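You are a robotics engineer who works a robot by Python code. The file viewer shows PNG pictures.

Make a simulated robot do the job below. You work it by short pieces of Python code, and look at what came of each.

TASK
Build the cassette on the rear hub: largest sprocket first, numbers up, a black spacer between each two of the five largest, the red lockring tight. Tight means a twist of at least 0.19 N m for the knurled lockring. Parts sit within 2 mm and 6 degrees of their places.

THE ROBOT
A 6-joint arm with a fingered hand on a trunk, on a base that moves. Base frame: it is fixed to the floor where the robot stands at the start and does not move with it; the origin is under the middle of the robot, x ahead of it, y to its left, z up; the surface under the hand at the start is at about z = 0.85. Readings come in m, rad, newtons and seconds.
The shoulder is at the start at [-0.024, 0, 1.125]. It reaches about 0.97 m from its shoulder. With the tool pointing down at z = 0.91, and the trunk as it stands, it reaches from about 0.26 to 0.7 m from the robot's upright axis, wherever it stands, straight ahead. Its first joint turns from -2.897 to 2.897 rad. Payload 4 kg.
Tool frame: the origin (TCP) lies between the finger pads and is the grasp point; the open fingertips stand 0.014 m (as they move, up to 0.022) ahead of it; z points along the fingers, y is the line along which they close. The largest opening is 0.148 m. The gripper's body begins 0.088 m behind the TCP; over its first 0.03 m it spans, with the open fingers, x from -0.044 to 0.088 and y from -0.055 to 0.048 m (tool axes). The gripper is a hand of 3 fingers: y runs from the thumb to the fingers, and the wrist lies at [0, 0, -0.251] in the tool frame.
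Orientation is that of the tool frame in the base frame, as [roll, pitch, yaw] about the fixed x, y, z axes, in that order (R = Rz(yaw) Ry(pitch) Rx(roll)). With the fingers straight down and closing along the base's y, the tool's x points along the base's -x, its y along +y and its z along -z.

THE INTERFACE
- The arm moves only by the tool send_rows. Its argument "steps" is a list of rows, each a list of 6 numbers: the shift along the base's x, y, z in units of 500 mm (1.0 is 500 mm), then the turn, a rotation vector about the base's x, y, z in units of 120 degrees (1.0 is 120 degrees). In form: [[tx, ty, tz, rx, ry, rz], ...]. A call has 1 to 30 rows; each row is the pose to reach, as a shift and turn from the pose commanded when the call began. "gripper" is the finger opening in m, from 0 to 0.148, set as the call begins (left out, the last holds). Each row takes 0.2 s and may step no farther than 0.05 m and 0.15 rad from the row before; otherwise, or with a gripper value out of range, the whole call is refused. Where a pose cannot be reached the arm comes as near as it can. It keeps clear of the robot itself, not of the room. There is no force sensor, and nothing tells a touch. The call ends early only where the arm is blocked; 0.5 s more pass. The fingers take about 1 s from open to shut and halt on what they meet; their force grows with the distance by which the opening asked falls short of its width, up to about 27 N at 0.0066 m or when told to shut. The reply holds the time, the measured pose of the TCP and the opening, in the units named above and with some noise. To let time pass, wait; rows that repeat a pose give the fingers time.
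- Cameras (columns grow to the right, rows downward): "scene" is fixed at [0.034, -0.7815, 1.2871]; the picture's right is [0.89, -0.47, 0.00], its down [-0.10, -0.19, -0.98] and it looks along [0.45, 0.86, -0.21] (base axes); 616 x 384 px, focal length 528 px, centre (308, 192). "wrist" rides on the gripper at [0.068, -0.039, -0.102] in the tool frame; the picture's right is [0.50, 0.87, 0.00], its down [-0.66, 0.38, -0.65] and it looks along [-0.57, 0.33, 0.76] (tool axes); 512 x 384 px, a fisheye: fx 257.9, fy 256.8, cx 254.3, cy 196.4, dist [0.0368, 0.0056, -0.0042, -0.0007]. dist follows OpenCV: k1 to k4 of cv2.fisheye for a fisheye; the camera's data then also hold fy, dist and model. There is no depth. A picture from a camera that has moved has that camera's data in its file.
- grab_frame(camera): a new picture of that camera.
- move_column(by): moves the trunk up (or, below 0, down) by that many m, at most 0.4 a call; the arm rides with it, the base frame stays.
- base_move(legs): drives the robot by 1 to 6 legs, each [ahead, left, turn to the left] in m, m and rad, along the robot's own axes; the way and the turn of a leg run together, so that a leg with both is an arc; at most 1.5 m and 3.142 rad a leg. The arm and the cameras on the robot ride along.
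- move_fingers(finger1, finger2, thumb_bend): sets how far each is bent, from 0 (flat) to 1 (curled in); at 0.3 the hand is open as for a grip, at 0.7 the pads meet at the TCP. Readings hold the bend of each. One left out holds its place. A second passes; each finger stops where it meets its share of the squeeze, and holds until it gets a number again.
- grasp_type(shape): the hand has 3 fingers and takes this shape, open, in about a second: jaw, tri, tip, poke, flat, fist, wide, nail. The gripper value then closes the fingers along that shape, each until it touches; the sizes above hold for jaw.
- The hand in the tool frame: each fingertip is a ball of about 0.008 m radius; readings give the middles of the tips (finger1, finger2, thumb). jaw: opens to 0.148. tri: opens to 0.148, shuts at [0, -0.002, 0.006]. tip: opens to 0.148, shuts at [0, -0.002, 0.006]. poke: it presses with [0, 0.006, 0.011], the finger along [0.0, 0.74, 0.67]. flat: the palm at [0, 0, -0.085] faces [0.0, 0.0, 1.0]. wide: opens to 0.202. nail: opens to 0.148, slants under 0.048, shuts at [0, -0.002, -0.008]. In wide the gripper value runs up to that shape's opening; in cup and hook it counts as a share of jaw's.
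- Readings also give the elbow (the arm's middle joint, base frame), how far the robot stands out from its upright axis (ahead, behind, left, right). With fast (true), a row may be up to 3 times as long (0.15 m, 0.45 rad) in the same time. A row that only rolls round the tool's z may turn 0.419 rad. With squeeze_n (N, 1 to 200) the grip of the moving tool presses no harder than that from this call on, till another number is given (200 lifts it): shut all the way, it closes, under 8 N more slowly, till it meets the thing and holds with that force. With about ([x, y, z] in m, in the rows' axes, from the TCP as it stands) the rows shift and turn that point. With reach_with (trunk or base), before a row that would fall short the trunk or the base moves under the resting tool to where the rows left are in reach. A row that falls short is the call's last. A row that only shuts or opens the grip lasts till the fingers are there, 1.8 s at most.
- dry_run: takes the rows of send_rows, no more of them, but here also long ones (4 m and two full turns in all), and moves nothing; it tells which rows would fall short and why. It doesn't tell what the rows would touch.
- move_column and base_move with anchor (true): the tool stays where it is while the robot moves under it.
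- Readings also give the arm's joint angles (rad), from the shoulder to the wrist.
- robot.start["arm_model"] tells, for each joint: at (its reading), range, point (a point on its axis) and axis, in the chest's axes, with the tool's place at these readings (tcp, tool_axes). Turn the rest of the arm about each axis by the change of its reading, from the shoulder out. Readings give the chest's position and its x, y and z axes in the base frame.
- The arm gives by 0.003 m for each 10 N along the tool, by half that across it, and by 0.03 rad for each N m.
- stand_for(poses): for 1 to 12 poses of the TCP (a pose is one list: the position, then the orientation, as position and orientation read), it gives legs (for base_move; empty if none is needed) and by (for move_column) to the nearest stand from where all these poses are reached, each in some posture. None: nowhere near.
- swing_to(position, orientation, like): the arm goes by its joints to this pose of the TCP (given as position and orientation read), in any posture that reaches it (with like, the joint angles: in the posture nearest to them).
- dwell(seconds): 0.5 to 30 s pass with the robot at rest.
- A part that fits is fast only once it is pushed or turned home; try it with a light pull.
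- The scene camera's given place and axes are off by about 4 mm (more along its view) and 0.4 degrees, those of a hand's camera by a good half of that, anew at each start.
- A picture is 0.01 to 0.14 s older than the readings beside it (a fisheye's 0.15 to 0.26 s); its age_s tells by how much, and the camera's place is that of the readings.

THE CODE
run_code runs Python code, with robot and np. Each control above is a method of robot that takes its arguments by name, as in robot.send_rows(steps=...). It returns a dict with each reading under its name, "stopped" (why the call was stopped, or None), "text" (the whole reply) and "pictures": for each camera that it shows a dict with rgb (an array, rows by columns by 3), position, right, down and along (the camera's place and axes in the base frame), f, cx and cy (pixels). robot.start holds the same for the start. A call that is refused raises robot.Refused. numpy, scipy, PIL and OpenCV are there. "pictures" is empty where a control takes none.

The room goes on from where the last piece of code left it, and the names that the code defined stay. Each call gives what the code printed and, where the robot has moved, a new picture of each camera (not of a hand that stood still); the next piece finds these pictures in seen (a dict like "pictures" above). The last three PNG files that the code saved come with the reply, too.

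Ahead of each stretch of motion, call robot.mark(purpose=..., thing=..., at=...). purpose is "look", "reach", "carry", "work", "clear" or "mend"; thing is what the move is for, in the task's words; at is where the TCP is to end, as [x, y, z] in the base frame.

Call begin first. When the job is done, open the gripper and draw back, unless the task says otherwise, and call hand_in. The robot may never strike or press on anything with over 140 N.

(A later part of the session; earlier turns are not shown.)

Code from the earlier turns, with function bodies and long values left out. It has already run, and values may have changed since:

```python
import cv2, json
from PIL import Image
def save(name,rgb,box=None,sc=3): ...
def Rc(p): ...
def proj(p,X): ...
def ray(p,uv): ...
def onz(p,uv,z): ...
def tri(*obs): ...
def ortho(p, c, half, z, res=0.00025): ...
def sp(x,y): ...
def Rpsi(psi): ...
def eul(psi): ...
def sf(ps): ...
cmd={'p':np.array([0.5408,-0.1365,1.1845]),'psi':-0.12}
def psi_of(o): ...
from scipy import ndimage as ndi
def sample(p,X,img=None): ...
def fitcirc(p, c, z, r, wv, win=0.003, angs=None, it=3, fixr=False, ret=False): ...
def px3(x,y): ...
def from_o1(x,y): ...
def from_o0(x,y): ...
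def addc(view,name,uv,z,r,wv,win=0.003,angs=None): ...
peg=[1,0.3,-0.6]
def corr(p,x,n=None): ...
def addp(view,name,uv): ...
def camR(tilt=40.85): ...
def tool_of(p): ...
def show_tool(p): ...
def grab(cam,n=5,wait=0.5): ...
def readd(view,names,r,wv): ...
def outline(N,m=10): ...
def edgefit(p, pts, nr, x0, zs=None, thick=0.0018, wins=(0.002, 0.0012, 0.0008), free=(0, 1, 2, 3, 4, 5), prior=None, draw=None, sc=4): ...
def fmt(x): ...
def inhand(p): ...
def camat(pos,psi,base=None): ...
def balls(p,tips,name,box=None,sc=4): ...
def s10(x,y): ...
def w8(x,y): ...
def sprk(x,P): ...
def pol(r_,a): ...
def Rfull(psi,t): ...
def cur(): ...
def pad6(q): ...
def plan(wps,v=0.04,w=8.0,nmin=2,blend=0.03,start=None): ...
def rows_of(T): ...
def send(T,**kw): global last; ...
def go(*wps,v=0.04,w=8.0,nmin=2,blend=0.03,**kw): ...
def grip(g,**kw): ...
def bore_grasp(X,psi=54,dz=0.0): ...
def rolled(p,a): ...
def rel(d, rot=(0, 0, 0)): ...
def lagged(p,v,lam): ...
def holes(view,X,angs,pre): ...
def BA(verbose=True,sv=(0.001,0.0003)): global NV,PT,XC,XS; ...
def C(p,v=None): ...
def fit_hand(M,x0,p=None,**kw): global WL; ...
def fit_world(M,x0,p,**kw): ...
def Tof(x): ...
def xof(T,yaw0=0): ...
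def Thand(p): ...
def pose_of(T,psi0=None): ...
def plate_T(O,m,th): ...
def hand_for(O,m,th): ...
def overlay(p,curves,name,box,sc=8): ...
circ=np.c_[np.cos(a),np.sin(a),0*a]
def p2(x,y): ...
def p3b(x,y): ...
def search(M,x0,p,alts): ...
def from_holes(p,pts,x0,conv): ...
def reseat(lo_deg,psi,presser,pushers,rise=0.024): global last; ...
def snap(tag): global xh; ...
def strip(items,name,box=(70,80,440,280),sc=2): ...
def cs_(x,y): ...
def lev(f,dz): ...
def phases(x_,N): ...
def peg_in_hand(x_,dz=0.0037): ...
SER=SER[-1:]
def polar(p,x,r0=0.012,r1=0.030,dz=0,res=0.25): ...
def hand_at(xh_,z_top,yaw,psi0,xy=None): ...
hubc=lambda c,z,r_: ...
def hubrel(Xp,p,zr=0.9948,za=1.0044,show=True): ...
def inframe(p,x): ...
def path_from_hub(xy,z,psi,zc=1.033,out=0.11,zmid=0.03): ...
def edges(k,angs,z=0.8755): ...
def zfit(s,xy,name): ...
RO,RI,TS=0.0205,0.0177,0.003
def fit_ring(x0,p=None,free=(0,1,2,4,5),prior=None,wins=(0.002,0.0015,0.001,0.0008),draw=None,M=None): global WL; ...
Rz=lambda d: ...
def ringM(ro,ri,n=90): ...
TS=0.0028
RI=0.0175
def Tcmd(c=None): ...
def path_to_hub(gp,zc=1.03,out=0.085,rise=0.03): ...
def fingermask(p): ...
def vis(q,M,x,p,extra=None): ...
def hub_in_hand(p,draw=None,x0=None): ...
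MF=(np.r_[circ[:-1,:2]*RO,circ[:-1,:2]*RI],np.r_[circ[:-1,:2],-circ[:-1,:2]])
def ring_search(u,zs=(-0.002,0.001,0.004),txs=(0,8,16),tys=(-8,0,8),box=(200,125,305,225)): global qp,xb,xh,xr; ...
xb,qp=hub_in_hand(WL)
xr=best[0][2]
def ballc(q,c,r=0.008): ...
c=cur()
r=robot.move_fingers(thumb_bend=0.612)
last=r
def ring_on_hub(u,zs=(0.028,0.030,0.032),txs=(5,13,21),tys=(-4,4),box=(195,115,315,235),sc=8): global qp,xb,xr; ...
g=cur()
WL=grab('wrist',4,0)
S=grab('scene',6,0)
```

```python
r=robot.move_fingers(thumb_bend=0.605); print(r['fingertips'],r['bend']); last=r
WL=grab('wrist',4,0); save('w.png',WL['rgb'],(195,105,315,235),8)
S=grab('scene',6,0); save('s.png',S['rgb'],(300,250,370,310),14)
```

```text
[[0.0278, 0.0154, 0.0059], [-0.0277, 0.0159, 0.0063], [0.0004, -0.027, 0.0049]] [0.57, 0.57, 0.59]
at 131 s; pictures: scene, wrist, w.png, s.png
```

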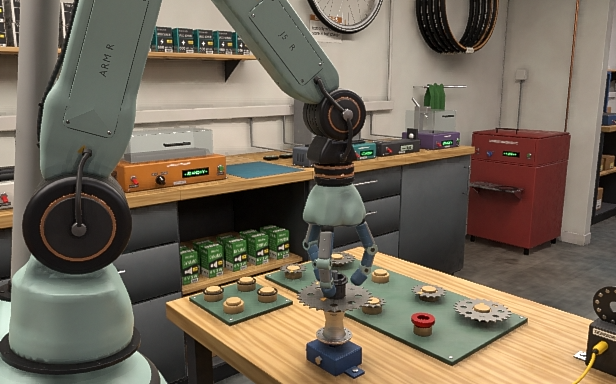

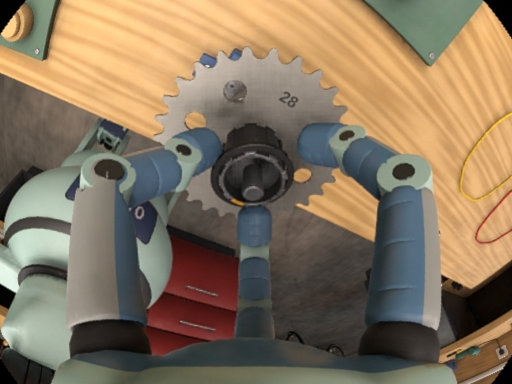

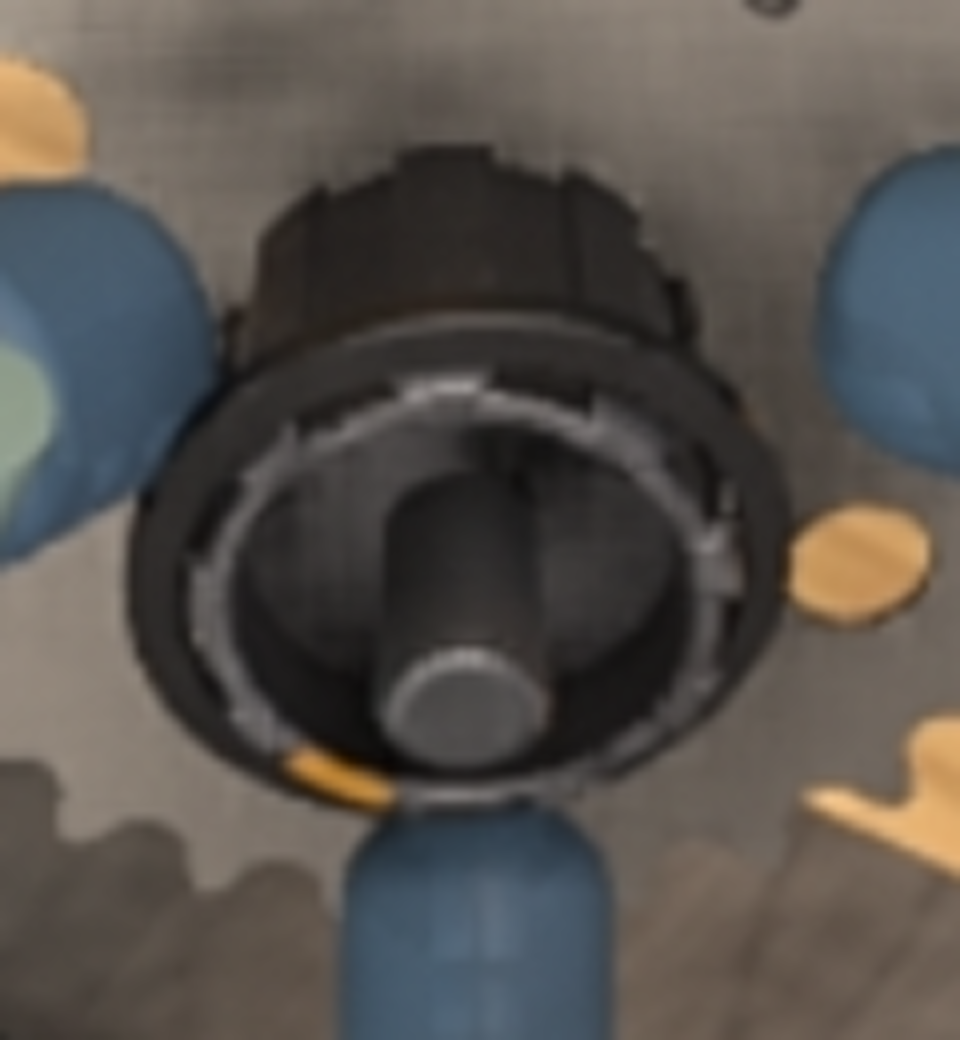

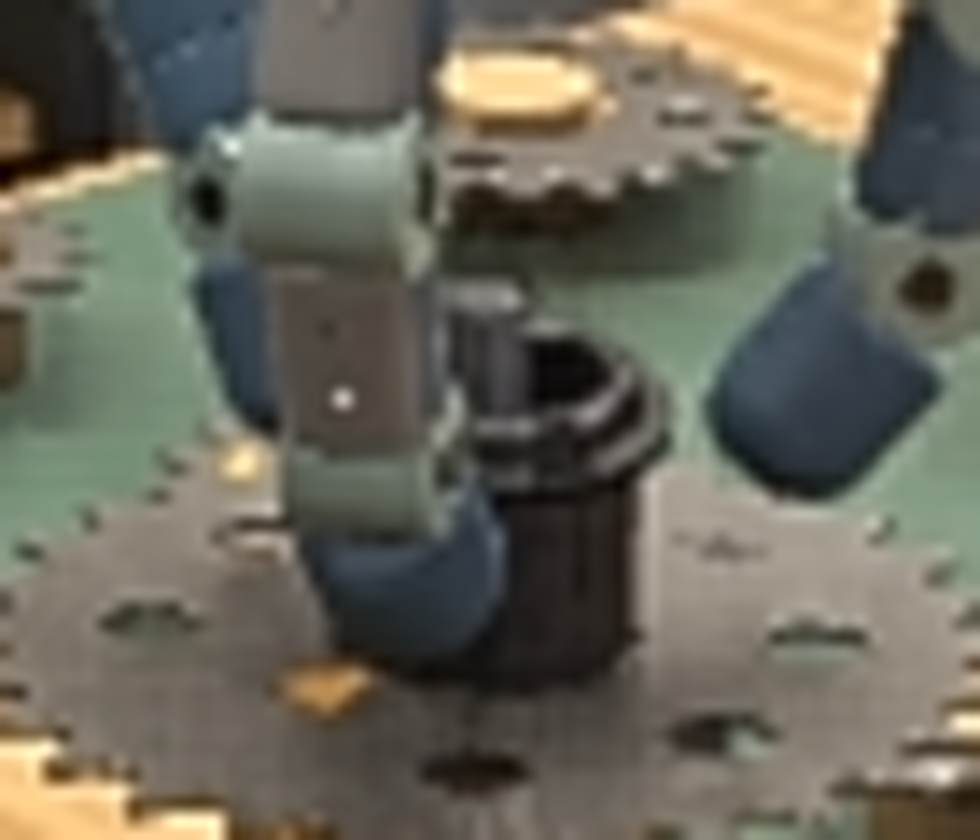

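```python
PEGS={24:(0.7395,-0.1245,47),21:(0.652,0.256,91),18:(0.551,0.1146,140),16:(0.712,-0.0074,186),14:(0.5245,0.2314,235),12:(0.578,-0.0024,275)}
KEY=192.5; PSH=-91
N=24; px,py,kd=PEGS[N]; ps=PSH-(KEY-kd)
robot.mark(purpose='clear',thing='black spacer',at=[0.426,-0.119,1.033])
c=cur(); send([c,c+[0,0,0.002,0,0,0]],gripper=0.116,squeeze_n=200)
WL=grab('wrist',4,0); save('w.png',WL['rgb'],(150,30,360,240),5)
S=grab('scene',6,0); save('s.png',S['rgb'],(290,255,380,320),12)
```

```text
t 132.9 n 2 cmd [   0.4262   -0.1194    0.995  -166.       -0.658    -0.7425] | pos [0.4252, -0.1194, 0.9943] psi -166.02 w 0.1161 q7 1.23
  tip r [65.3 65.9 65.4] z [6.3 5.9 6.1] [0.39, 0.39, 0.39]
at 133 s; pictures: scene, wrist, w.png, s.png
```

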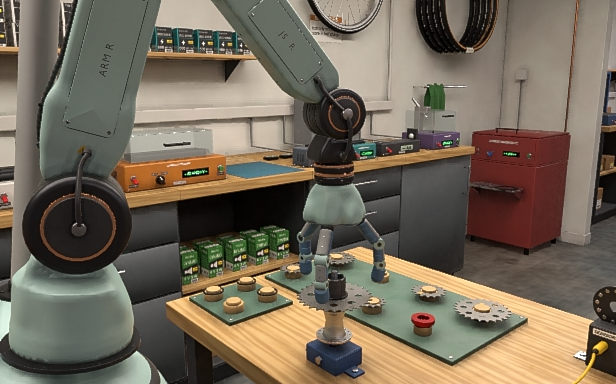

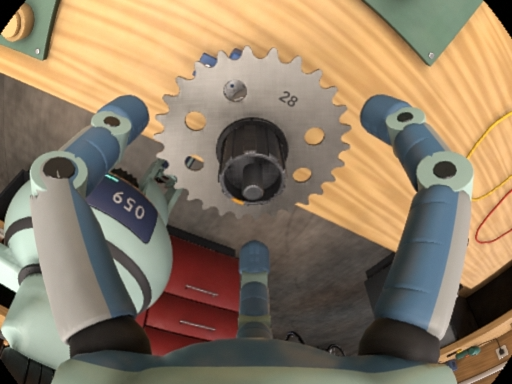

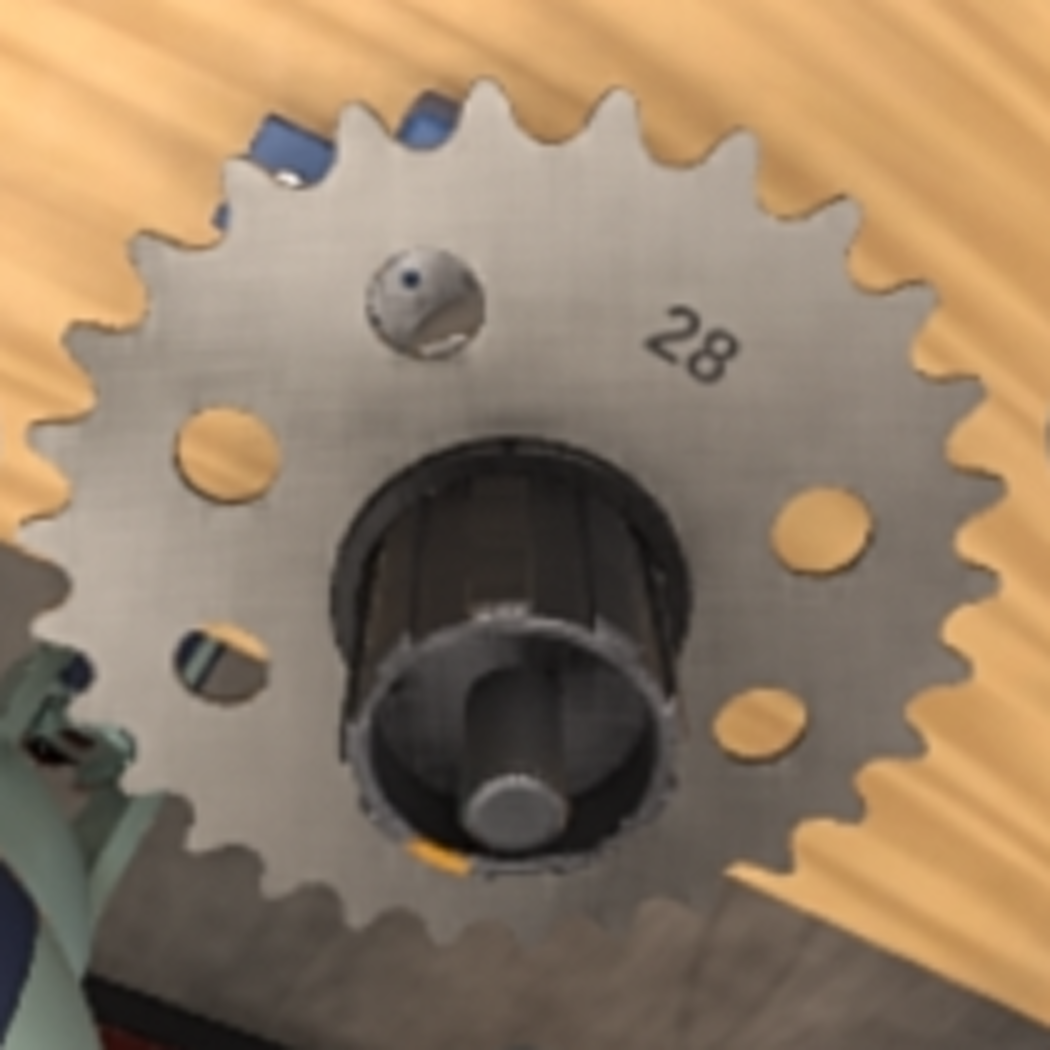

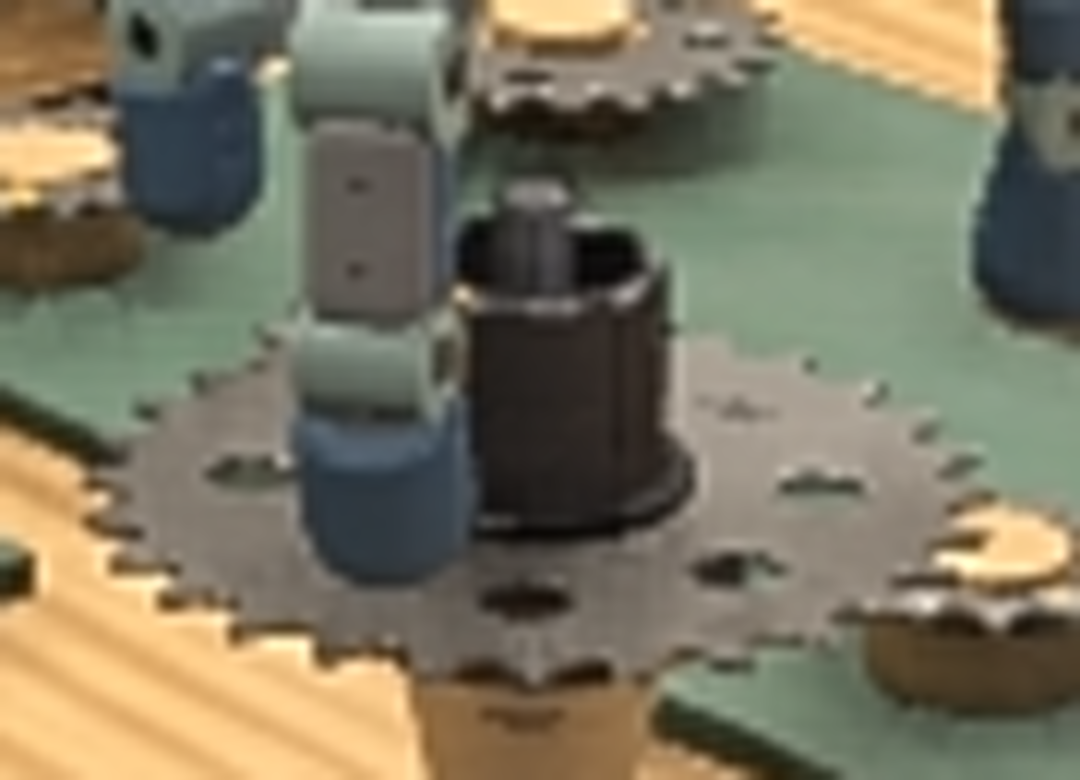

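```python
WS1=WL; xb,qp=hub_in_hand(WL)
c,r_,e=fitcirc(qp,[0,0],0.0,0.0207,[-1,-1,-1],0.0012,angs=np.arange(-80,81,4)+210); print('ring bottom',(c*1e3).round(2),round(r_*1e3,2),round(e,2))
c,r_,e=fitcirc(qp,[0,0],0.0,0.0207,[-1,-1,-1],0.0012,angs=np.arange(-80,81,4)+210,fixr=True); print('ring bottom',(c*1e3).round(2),round(r_*1e3,2),round(e,2))
wp=path_from_hub((px,py),0.900,ps,zc=1.028)
T=plan(wp,v=0.04,blend=0.02); print(T[:,:4].round(3))
robot.mark(purpose='reach',thing='24T sprocket',at=[px,py,0.8745])
send(list(T)+[T[-1],T[-1]])
WL=grab('wrist',4,0); save('w.png',WL['rgb'],None,2)
```

```text
28T in hand xyz [ 0.0001 -0.0008 -0.0286] yaw 0.47 tilt [-1.11 -0.41] 0.24 270
  rim [ 0.17 -0.2 ] 14.21 0.11 axle [-0.52 -0.58] 4.55 0.12
ring bottom [ 0.26 -0.23] 20.77 0.05
ring bottom [ 0.18 -0.27] 20.7 0.05
[[   0.426   -0.119    1.006 -166.   ]
 [   0.442   -0.119    1.028 -169.512]
 [   0.477   -0.12     1.027 -177.455]
 [   0.512   -0.12     1.026 -185.399]
 [   0.548   -0.121    1.021 -193.343]
 [   0.583   -0.122    1.004 -201.287]
 [   0.618   -0.122    0.987 -209.231]
 [   0.654   -0.123    0.971 -217.175]
 [   0.689   -0.124    0.954 -225.119]
 [   0.724   -0.124    0.937 -233.063]
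 [   0.74    -0.124    0.911 -236.5  ]
 [   0.74    -0.124    0.9   -236.5  ]]
t 135.9 n 14 cmd [   0.7395   -0.1245    0.9    -236.5       0.        0.    ] | pos [0.7405, -0.125, 0.8991] psi 123.39 w 0.1161 q7 2.494
  tip r [65.3 65.9 65.4] z [6.3 5.9 6.1] [0.39, 0.39, 0.39]
at 136 s; pictures: scene, wrist, w.png
```

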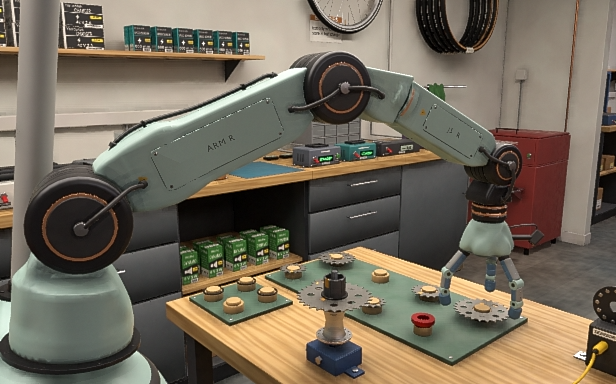

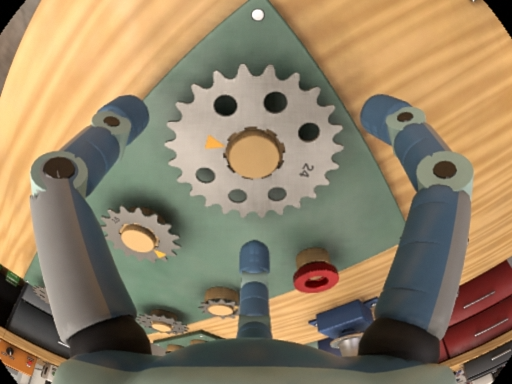

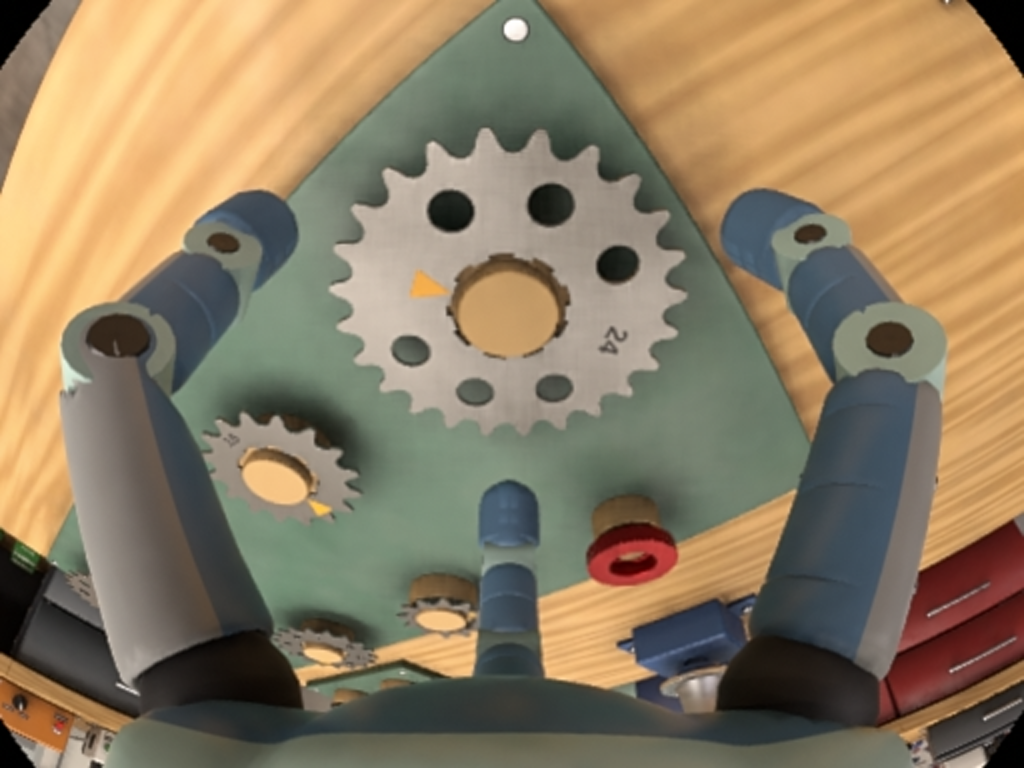

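```python
def rotM(M,deg):
    R=Rz(deg)[:2,:2]; return M[0]@R.T,M[1]@R.T
def markdir(q,x,r0=0.0185,r1=0.029):
    a_=np.radians(np.arange(-180,180,0.25)); rr=np.arange(r0,r1,0.0002); A_,R_=np.meshgrid(a_,rr)
    P=np.stack([R_*np.cos(A_),R_*np.sin(A_),0*A_],-1); uv=proj(q,sprk(x,P.reshape(-1,3))).reshape(A_.shape+(2,)).astype(np.float32)
    im=cv2.remap(q['rgb'].astype(np.float32),uv[...,0],uv[...,1],cv2.INTER_LINEAR); y=(im[...,0]-im[...,2])/(im.sum(-1)+1)
    y=np.clip(y-0.15,0,None); pr=ndi.gaussian_filter1d(y.sum(0),12,mode='wrap'); a0=a_[pr.argmax()]
    d=(a_-a0+np.pi)%(2*np.pi)-np.pi; w=y.sum(0)*(np.abs(d)<np.radians(16))
    return np.degrees(a0+(w*d).sum()/w.sum())
MM={}
def first_fit(N,p,z0,kd,r1=0.029):
    q=inhand(p); M=outline(N); best=None
    for k in range(4):
        x0=np.array([0,0,z0,np.radians(360/N*k/4),0,0])
        c,r_,e=fitcirc(q,[0,0],z0+0.003,0.014,peg,0.004); x0[:2]=c
        x,e,n=edgefit(q,*vis(q,M,x0,p),x0,wins=(0.003,0.002,0.0012,0.0008),prior=[.005,.005,.003,1,.01,.01])
        if best is None or e<best[1]: best=(x,e,n)
    x,e,n=best; md=markdir(q,x,r1=r1)
    MM[N]=rotM(M,-md); x[3]+=np.radians(md); x[3]=np.radians(kd-cmd['psi'])+(x[3]-np.radians(kd-cmd['psi'])+np.pi)%(2*np.pi)-np.pi
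    c,r_,e2=fitcirc(q,x[:2],x[2]+0.0035,0.014,peg,0.002)
    print(N,fmt(x),round(e,2),n,'mark world',round(np.degrees(x[3])+cmd['psi'],2),'phase',round(md%(360/N),2),'peg',(c*1e3).round(2),round(r_*1e3,2))
    Image.fromarray(polar(q,x,0.012,0.03)).save('p.png')
    return x,c
print('28T mark',markdir(inhand(SER[3][1]),SER[3][3]),markdir(inhand(SER[4][1]),SER[4][3]))
xh,pcen=first_fit(24,WL,0.876-0.900,47)
Image.fromarray(np.vstack([polar(inhand(WL),xh,0.012,0.03),polar(inhand(SER[3][1]),SER[3][3]+[0,0,0,np.radians(-1.7),0,0],0.012,0.03)])).save('p.png')
```

```text
28T mark -1.612015224057689 -1.5976288323899033
24 xyz [-0.0006 -0.     -0.022 ] yaw 280.11 tilt [-0.84 -0.02] 0.13 118 mark world 43.61 phase 11.48 peg [-0.92 -0.34] 13.78
at 136 s; pictures: p.png
```

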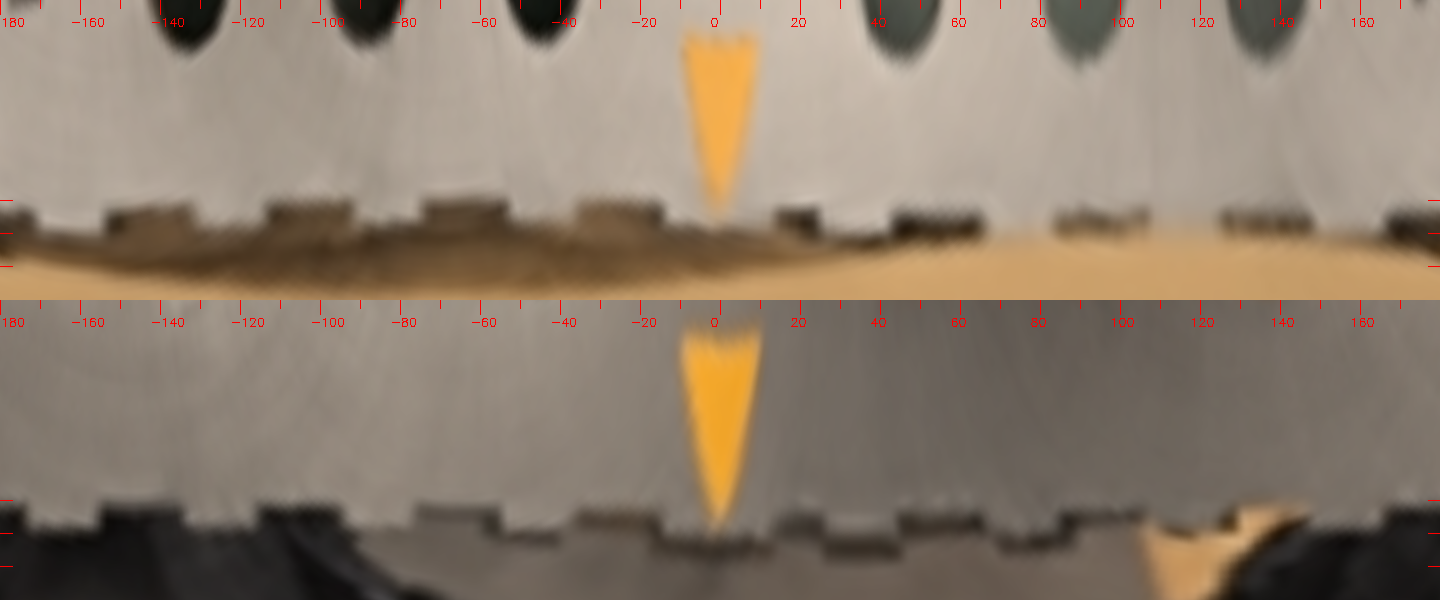

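```python
def fingermask(p):
    im=p['rgb'].astype(np.float32); r,g,b=im[...,0],im[...,1],im[...,2]
    m=(b>r*1.25+4)&(b>g*1.05)
    if cmd['p'][2]>0.94: m|=((g>r*1.06+2)&(g>b))
    m=ndi.binary_opening(m,iterations=1)
    return ndi.binary_dilation(m,iterations=4)
xh,pcen=first_fit(24,WL,0.876-0.900,47)
x,e,n=edgefit(inhand(WL),*MM[24],xh,wins=(0.0012,0.0008),draw='f.png'); print(fmt(x),e,n); print(fmt(xof(Thand(WL))))
```

```text
24 xyz [-0.0006 -0.0001 -0.0222] yaw 280.72 tilt [-0.43  0.41] 0.14 264 mark world 44.22 phase 11.9 peg [-0.78 -0.26] 13.81
xyz [-0.0006 -0.0001 -0.0222] yaw 280.71 tilt [-0.44  0.42] 0.1411801331892812 264
xyz [ 0.7394 -0.1257  0.8974] yaw 123.34 tilt [-0.01  0.18]
at 136 s; pictures: p.png, f.png
```

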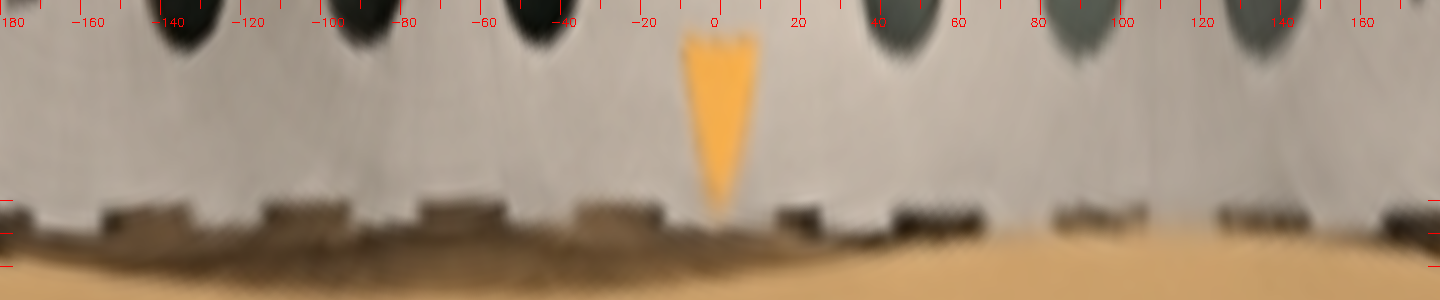

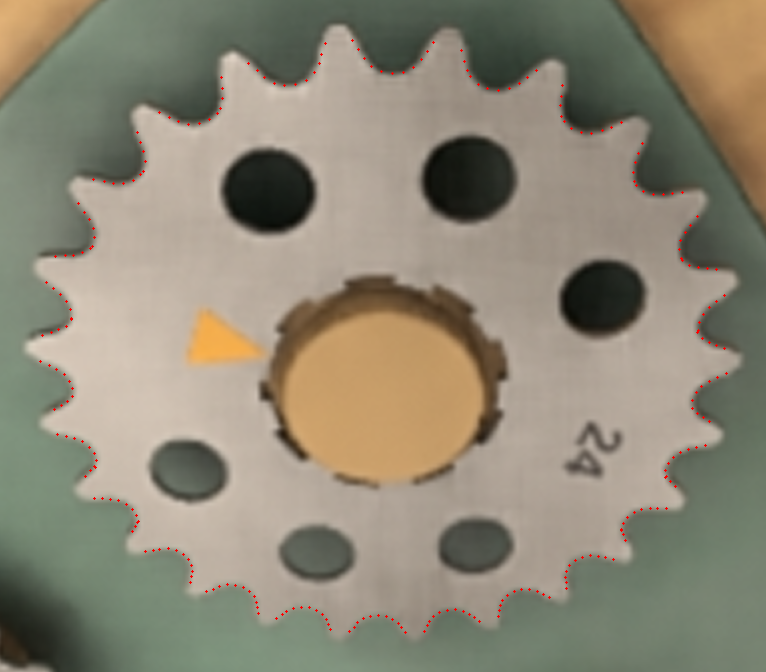

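```python
def snapN(N,x0=None,prior=[.01,.01,.01,1,.2,.2]):
    global xh,WL
    WL=grab('wrist',4,0); q=inhand(WL); x0=xh if x0 is None else np.array(x0,float)
    x,e,n=edgefit(q,*vis(q,MM[N],x0,WL),x0,wins=(0.003,0.002,0.0012,0.0008),prior=prior,draw='f.png')
    if e>0.35:
        for dz in (0.002,0.004,0.006):
          for tx in (0,0.06,0.12):
            x1=x0+[0,0,dz,0,tx,0]; x2,e2,n2=edgefit(q,*vis(q,MM[N],x1,WL),x1,wins=(0.003,0.002,0.0012,0.0008),prior=prior)
            if e2<e: x,e,n=x2,e2,n2
        edgefit(q,*vis(q,MM[N],x,WL),x,wins=(0.0008,),draw='f.png')
    xh=x; print('  in hand',fmt(x),round(e,2),n); return x
g=np.r_[rel([pcen[0],pcen[1],0])[:2],cmd['p'][2]+xh[2]-0.0015,cmd['psi'],0,0]; c=cur()
robot.mark(purpose='reach',thing='24T sprocket',at=[float(v) for v in g[:3]])
send([np.r_[g[:2],g[2]+dz,g[3:]] for dz in (0.018,0.010,0.004,0.001,0,0)])
snapN(24,[0,0,0.0015,xh[3],0,0]); x_pre=xh.copy()
send([g]*3,gripper=0.089,squeeze_n=4)
snapN(24); pc_=peg_in_hand(x_pre)
```

```text
t 137.2 n 6 cmd [   0.7402   -0.125     0.8763 -236.5       0.        0.    ] | pos [0.7401, -0.1255, 0.8763] psi 123.51 w 0.1161 q7 2.492
  tip r [65.3 65.9 65.4] z [6.3 5.9 6.1] [0.39, 0.39, 0.39]
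  in hand xyz [ 0.0008  0.0009 -0.0007] yaw 280.78 tilt [-0.38  0.39] 0.16 251
t 138.7 n 3 cmd [   0.7402   -0.125     0.8763 -236.5       0.        0.    ] | pos [0.7406, -0.126, 0.8764] psi 123.51 w 0.0911 q7 2.492
  tip r [47.8 53.5 56.5] z [6.2 6.3 6.2] [0.48, 0.46, 0.45]
  in hand xyz [-0.0006 -0.0012  0.0036] yaw 281.33 tilt [5.16 6.14] 0.18 216
  peg in hand [1.2 0.8] 13.95 0.11
at 139 s; pictures: scene, wrist, f.png
```

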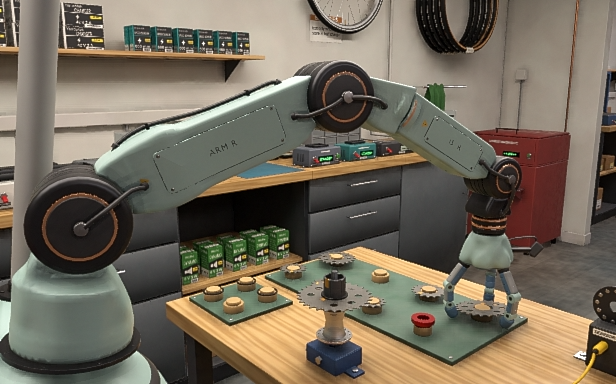

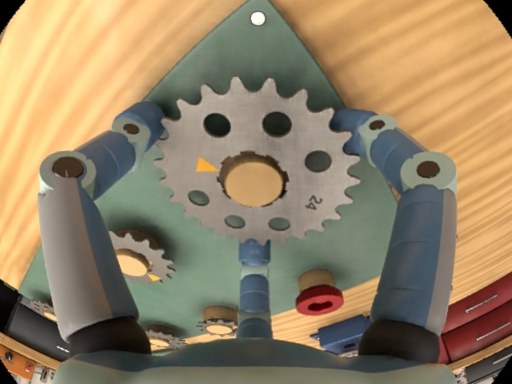

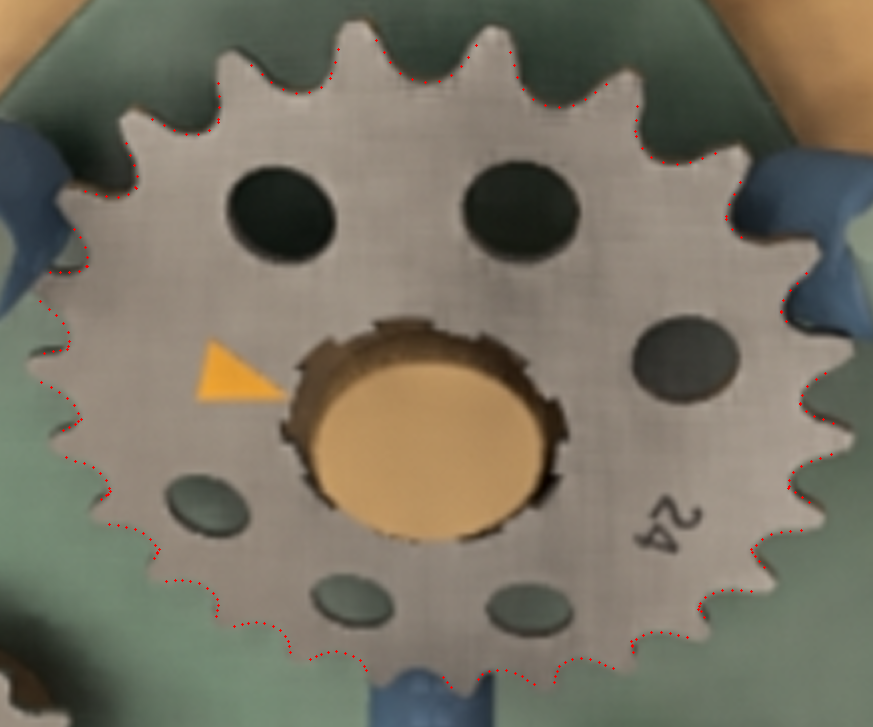

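```python
g=rel([0.0008,0.0007,-0.0028])
robot.mark(purpose='mend',thing='24T sprocket',at=[float(v) for v in g[:3]])
send([(cur()+g)/2,g,g])
snapN(24); pc_=peg_in_hand(x_pre+[-0.0008,-0.0007,0.0028,0,0,0])
```

```text
t 139.8 n 3 cmd [   0.7391   -0.1247    0.8735 -236.5       0.        0.    ] | pos [0.7404, -0.1259, 0.8742] psi 123.51 w 0.0828 q7 2.494
  tip r [46.1 46.5 52.7] z [5.7 6.2 5.5] [0.5, 0.49, 0.46]
  in hand xyz [-0.0009  0.0016  0.0109] yaw 282.07 tilt [12.05  0.36] 0.16 243
  peg in hand [0.2 0.6] 13.83 0.09
at 140 s; pictures: scene, wrist, f.png
```

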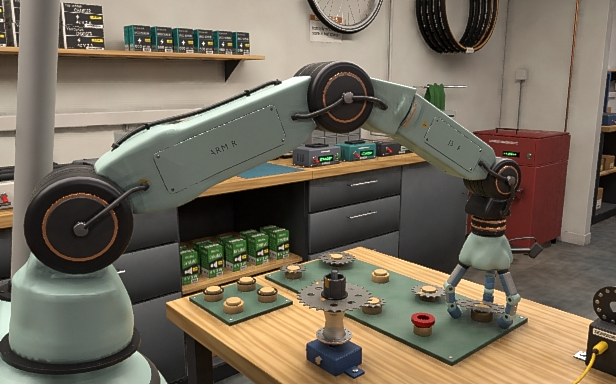

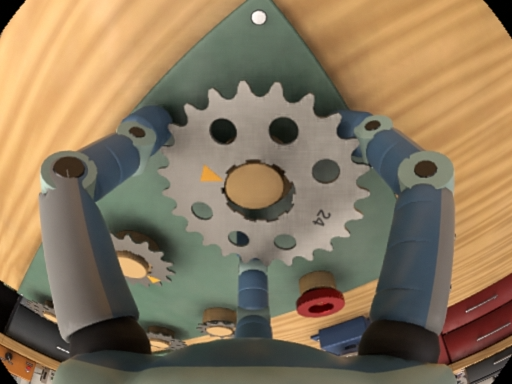

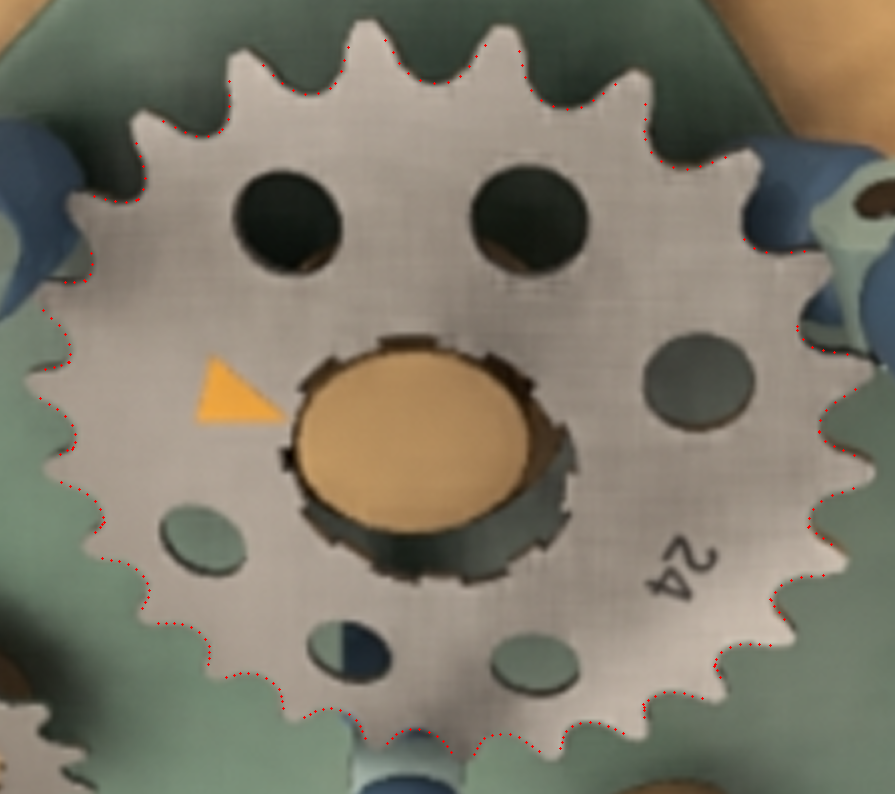

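```python
bend=lambda r_: 0.3+(82-r_)/185
g=rel([0.0007,-0.0018,0])
send([g,g])
r=robot.move_fingers(finger1=bend(54.2),finger2=bend(54.2),thumb_bend=bend(54.8)); last=r; print(r['t'],r['fingertips'],r['bend'],r['width'])
snapN(24,[0,0.001,0.002,xh[3],0,0]); pc_=peg_in_hand([0,0.002,0.0021])
```

```text
t 140.4 n 2 cmd [   0.7402   -0.1231    0.8735 -236.5       0.        0.    ] | pos [0.7416, -0.122, 0.8755] psi 123.51 w 0.0836 q7 2.498
  tip r [46.1 46.8 52.7] z [6.5 5.3 5.5] [0.49, 0.49, 0.46]
141.7 [[0.046, 0.0275, 0.0061], [-0.0467, 0.0274, 0.0057], [-0.0002, -0.057, 0.0059]] [0.45, 0.45, 0.44] 0.0812
  in hand xyz [-0.0005 -0.0007  0.0056] yaw 282.64 tilt [11.7  2.7] 0.16 251
  peg in hand [-1.   2.8] 13.84 0.14
at 142 s; pictures: scene, wrist, f.png
```

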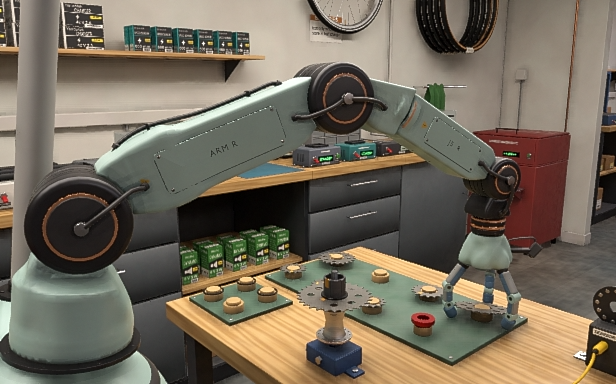

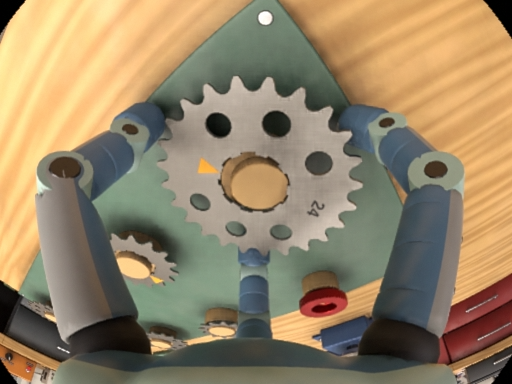

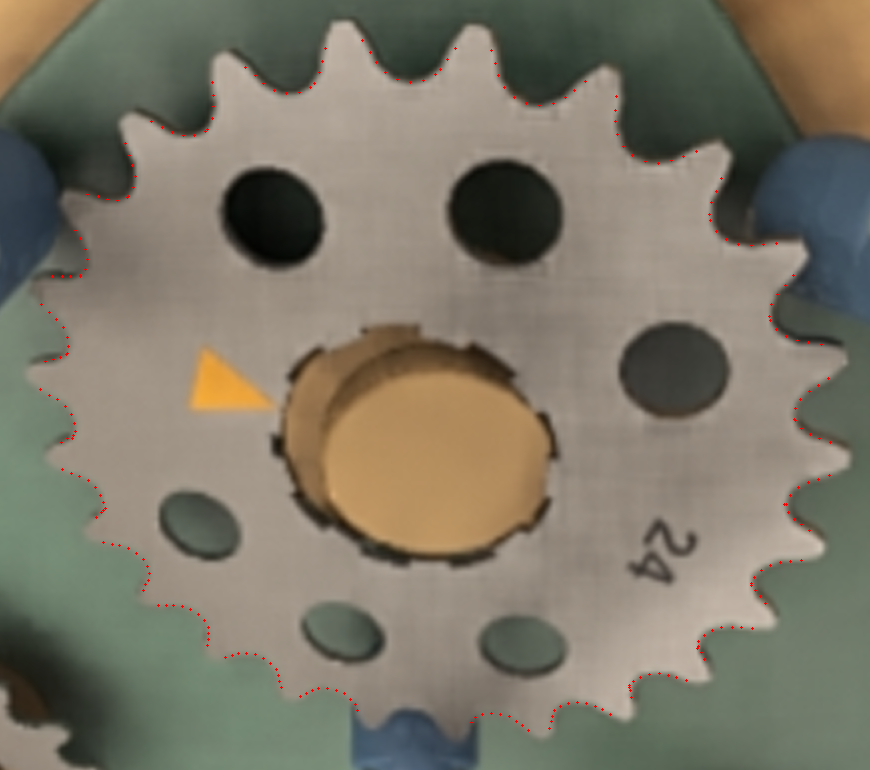

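```python
g=rel([-0.0006,0.0028,0]); c=cur()
send([(c+g)/2,g,g,g])
snapN(24,[0,0.0,0.002,xh[3],0,0]); pc_=peg_in_hand([0,0.0,0.0021])
```

```text
t 143.0 n 4 cmd [   0.7382   -0.1252    0.8735 -236.5       0.        0.    ] | pos [0.7385, -0.1247, 0.8745] psi 123.51 w 0.0817 q7 2.492
  tip r [54.7 54.1 57.5] z [6.2 5.7 5.5] [0.45, 0.45, 0.45]
  in hand xyz [0.0013 0.0004 0.0048] yaw 278.96 tilt [ 1.2  -4.09] 0.16 245
  peg in hand [ 0.5 -0.7] 14.12 0.09
at 143 s; pictures: scene, wrist, f.png
```

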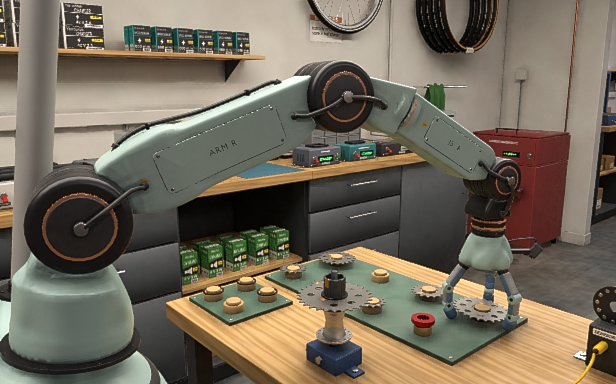

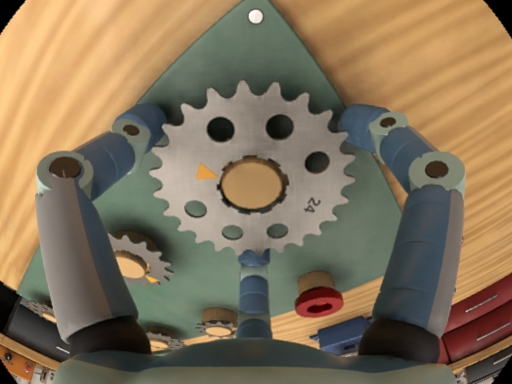

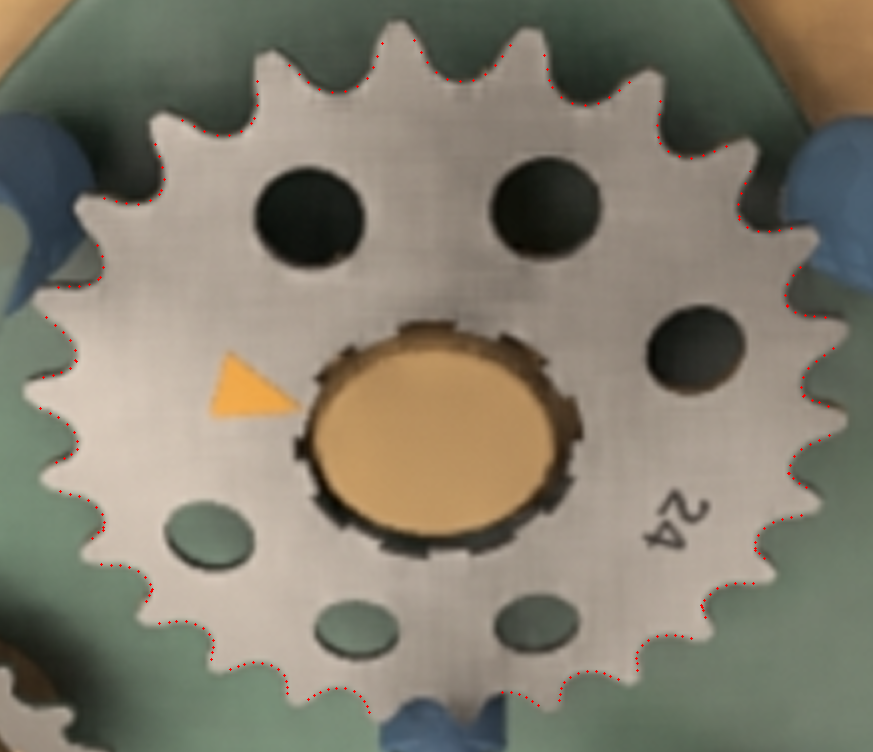

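```python
c=cur()
robot.mark(purpose='carry',thing='24T sprocket',at=[0.4262,-0.1187,0.998])
send([c+[0,0,z,0,0,0] for z in (0.001,0.002,0.003,0.003)])
snapN(24); pc_=peg_in_hand([0,0.0,0.000])
def contacts(N,x):
    Rp=12.7/2/np.sin(np.pi/N); tp=np.array(last['fingertips'])*[-1,1,-1]; T=np.linalg.inv(Tof(x)); P=(tp@T[:3,:3].T+T[:3,3])*1e3
    a=np.degrees(np.arctan2(P[:,1],P[:,0])); g0=np.degrees(np.arctan2(MM[N][0][3][1],MM[N][0][3][0])); pit=360/N
    print('  r-Rp',(np.hypot(P[:,0],P[:,1])-Rp).round(1),'depth',(-P[:,2]-1.8).round(1),'off gap',(((a-g0)/pit+.5)%1-.5).round(2))
contacts(24,xh)
save('w.png',WL['rgb'],(110,60,400,290),4)
```

```text
t 144.2 n 4 cmd [   0.7382   -0.1252    0.8765 -236.5       0.        0.    ] | pos [0.7391, -0.1253, 0.8768] psi 123.51 w 0.081 q7 2.492
  tip r [54.  54.1 57.5] z [6.1 5.7 5.5] [0.45, 0.45, 0.45]
  in hand xyz [0.001  0.0002 0.0027] yaw 279.66 tilt [ 4.78 -2.84] 0.16 243
  peg in hand [ 0.1 -1. ] 13.98 0.07
  r-Rp [6.2 3.6 9.5] depth [ 6.8 11.1  1.6] off gap [0.29 0.17 0.1 ]
at 144 s; pictures: scene, wrist, f.png, w.png
```

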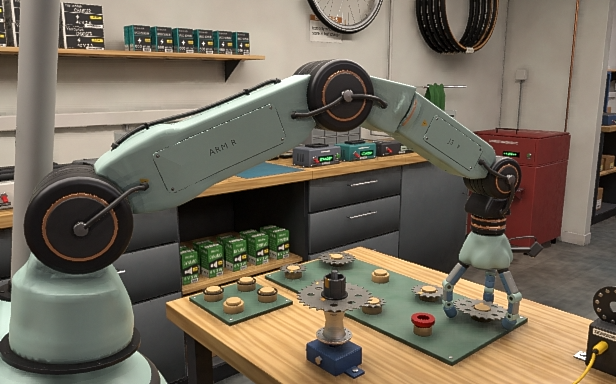

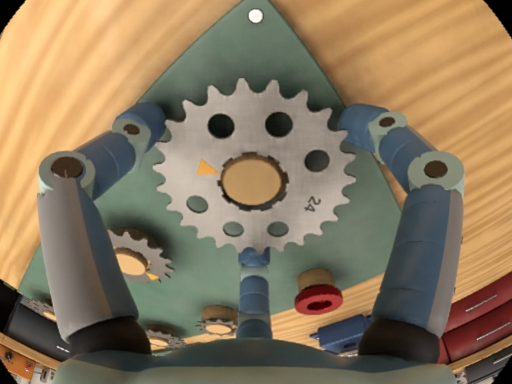

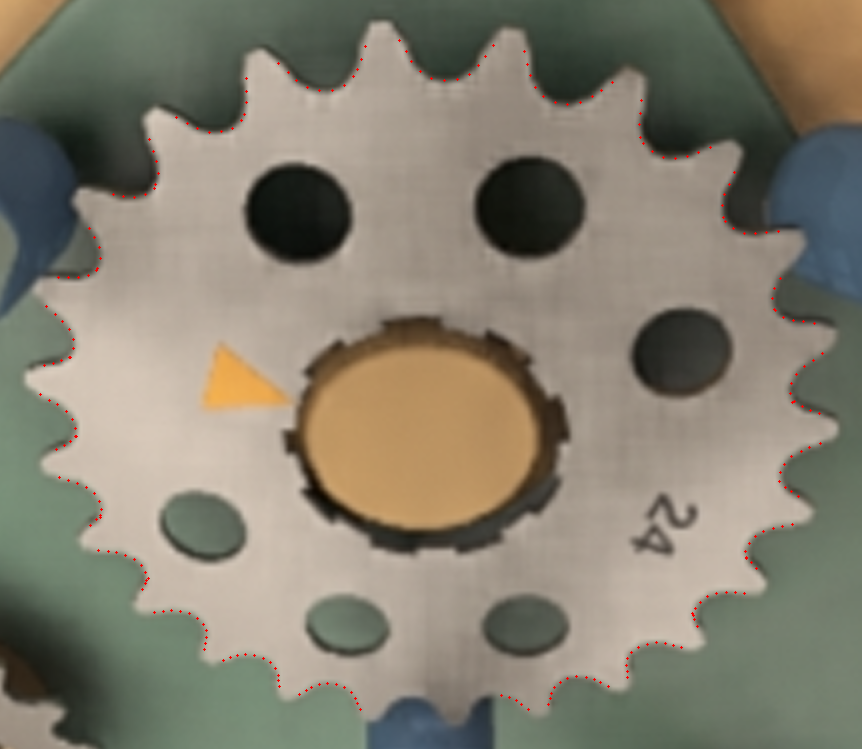

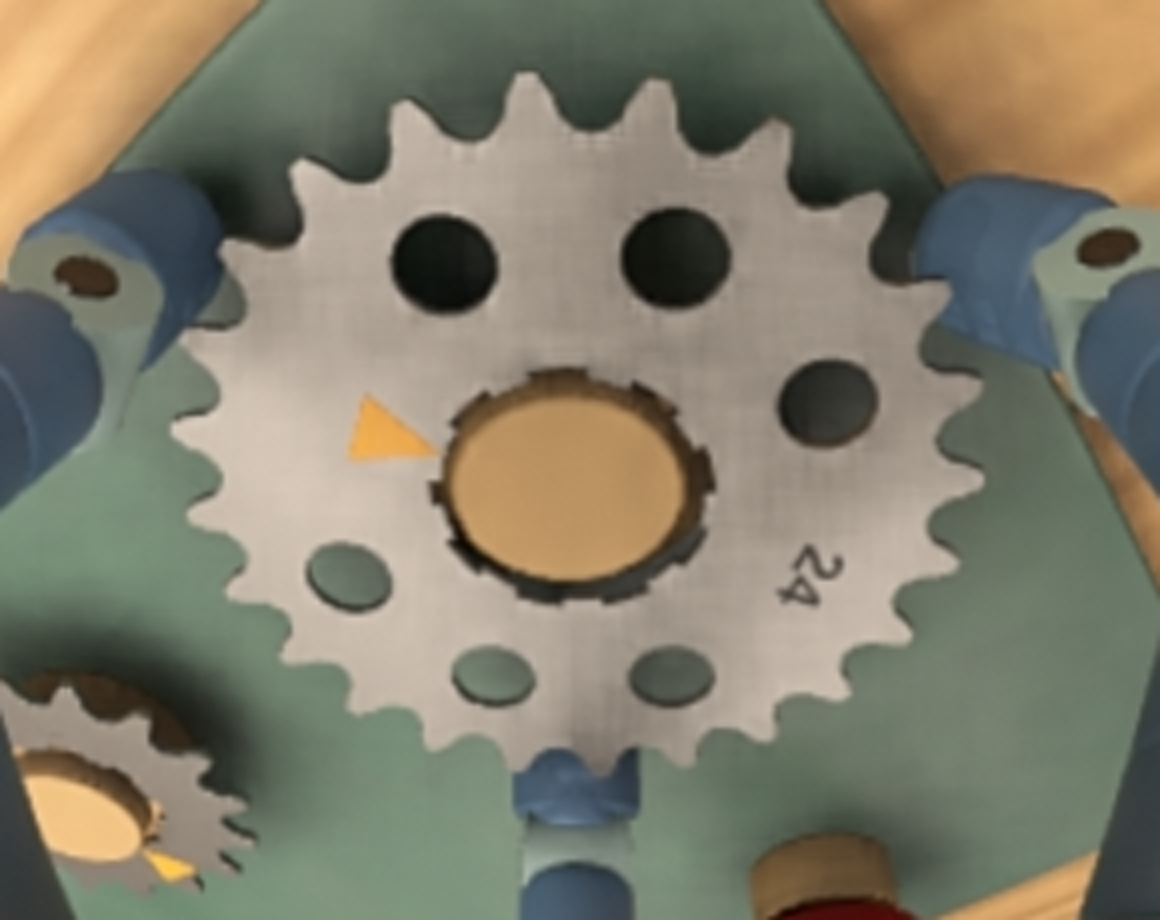

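```python
g=c.copy()
robot.mark(purpose='mend',thing='24T sprocket',at=[float(v) for v in g[:3]])
send([g+[0,0,0.001,0,0,0],g,g])
r=robot.move_fingers(finger1=bend(53.4),finger2=bend(54.6),thumb_bend=bend(52.0)); last=r; print(r['t'],r['fingertips'],r['bend'],r['width'])
snapN(24,[0,0.001,0.003,xh[3],0,0]); pc_=peg_in_hand([0,0.0,0.003]); contacts(24,xh)
```

```text
t 145.3 n 3 cmd [   0.7382   -0.1252    0.8735 -236.5       0.        0.    ] | pos [0.7385, -0.126, 0.8739] psi 123.51 w 0.0814 q7 2.492
  tip r [54.  52.7 56.9] z [6.1 6.4 5.3] [0.45, 0.45, 0.44]
146.6 [[0.0478, 0.026, 0.0068], [-0.0491, 0.0269, 0.0053], [0.0003, -0.0541, 0.0062]] [0.45, 0.44, 0.45] 0.0783
  in hand xyz [0.0004 0.0019 0.0039] yaw 279.32 tilt [ 1.99 -0.09] 0.18 254
  peg in hand [-0.5 -0.1] 13.93 0.08
  r-Rp [5.1 5.9 7.7] depth [9.6 8.3 6.3] off gap [ 0.43 -0.04  0.12]
at 147 s; pictures: scene, wrist, f.png
```

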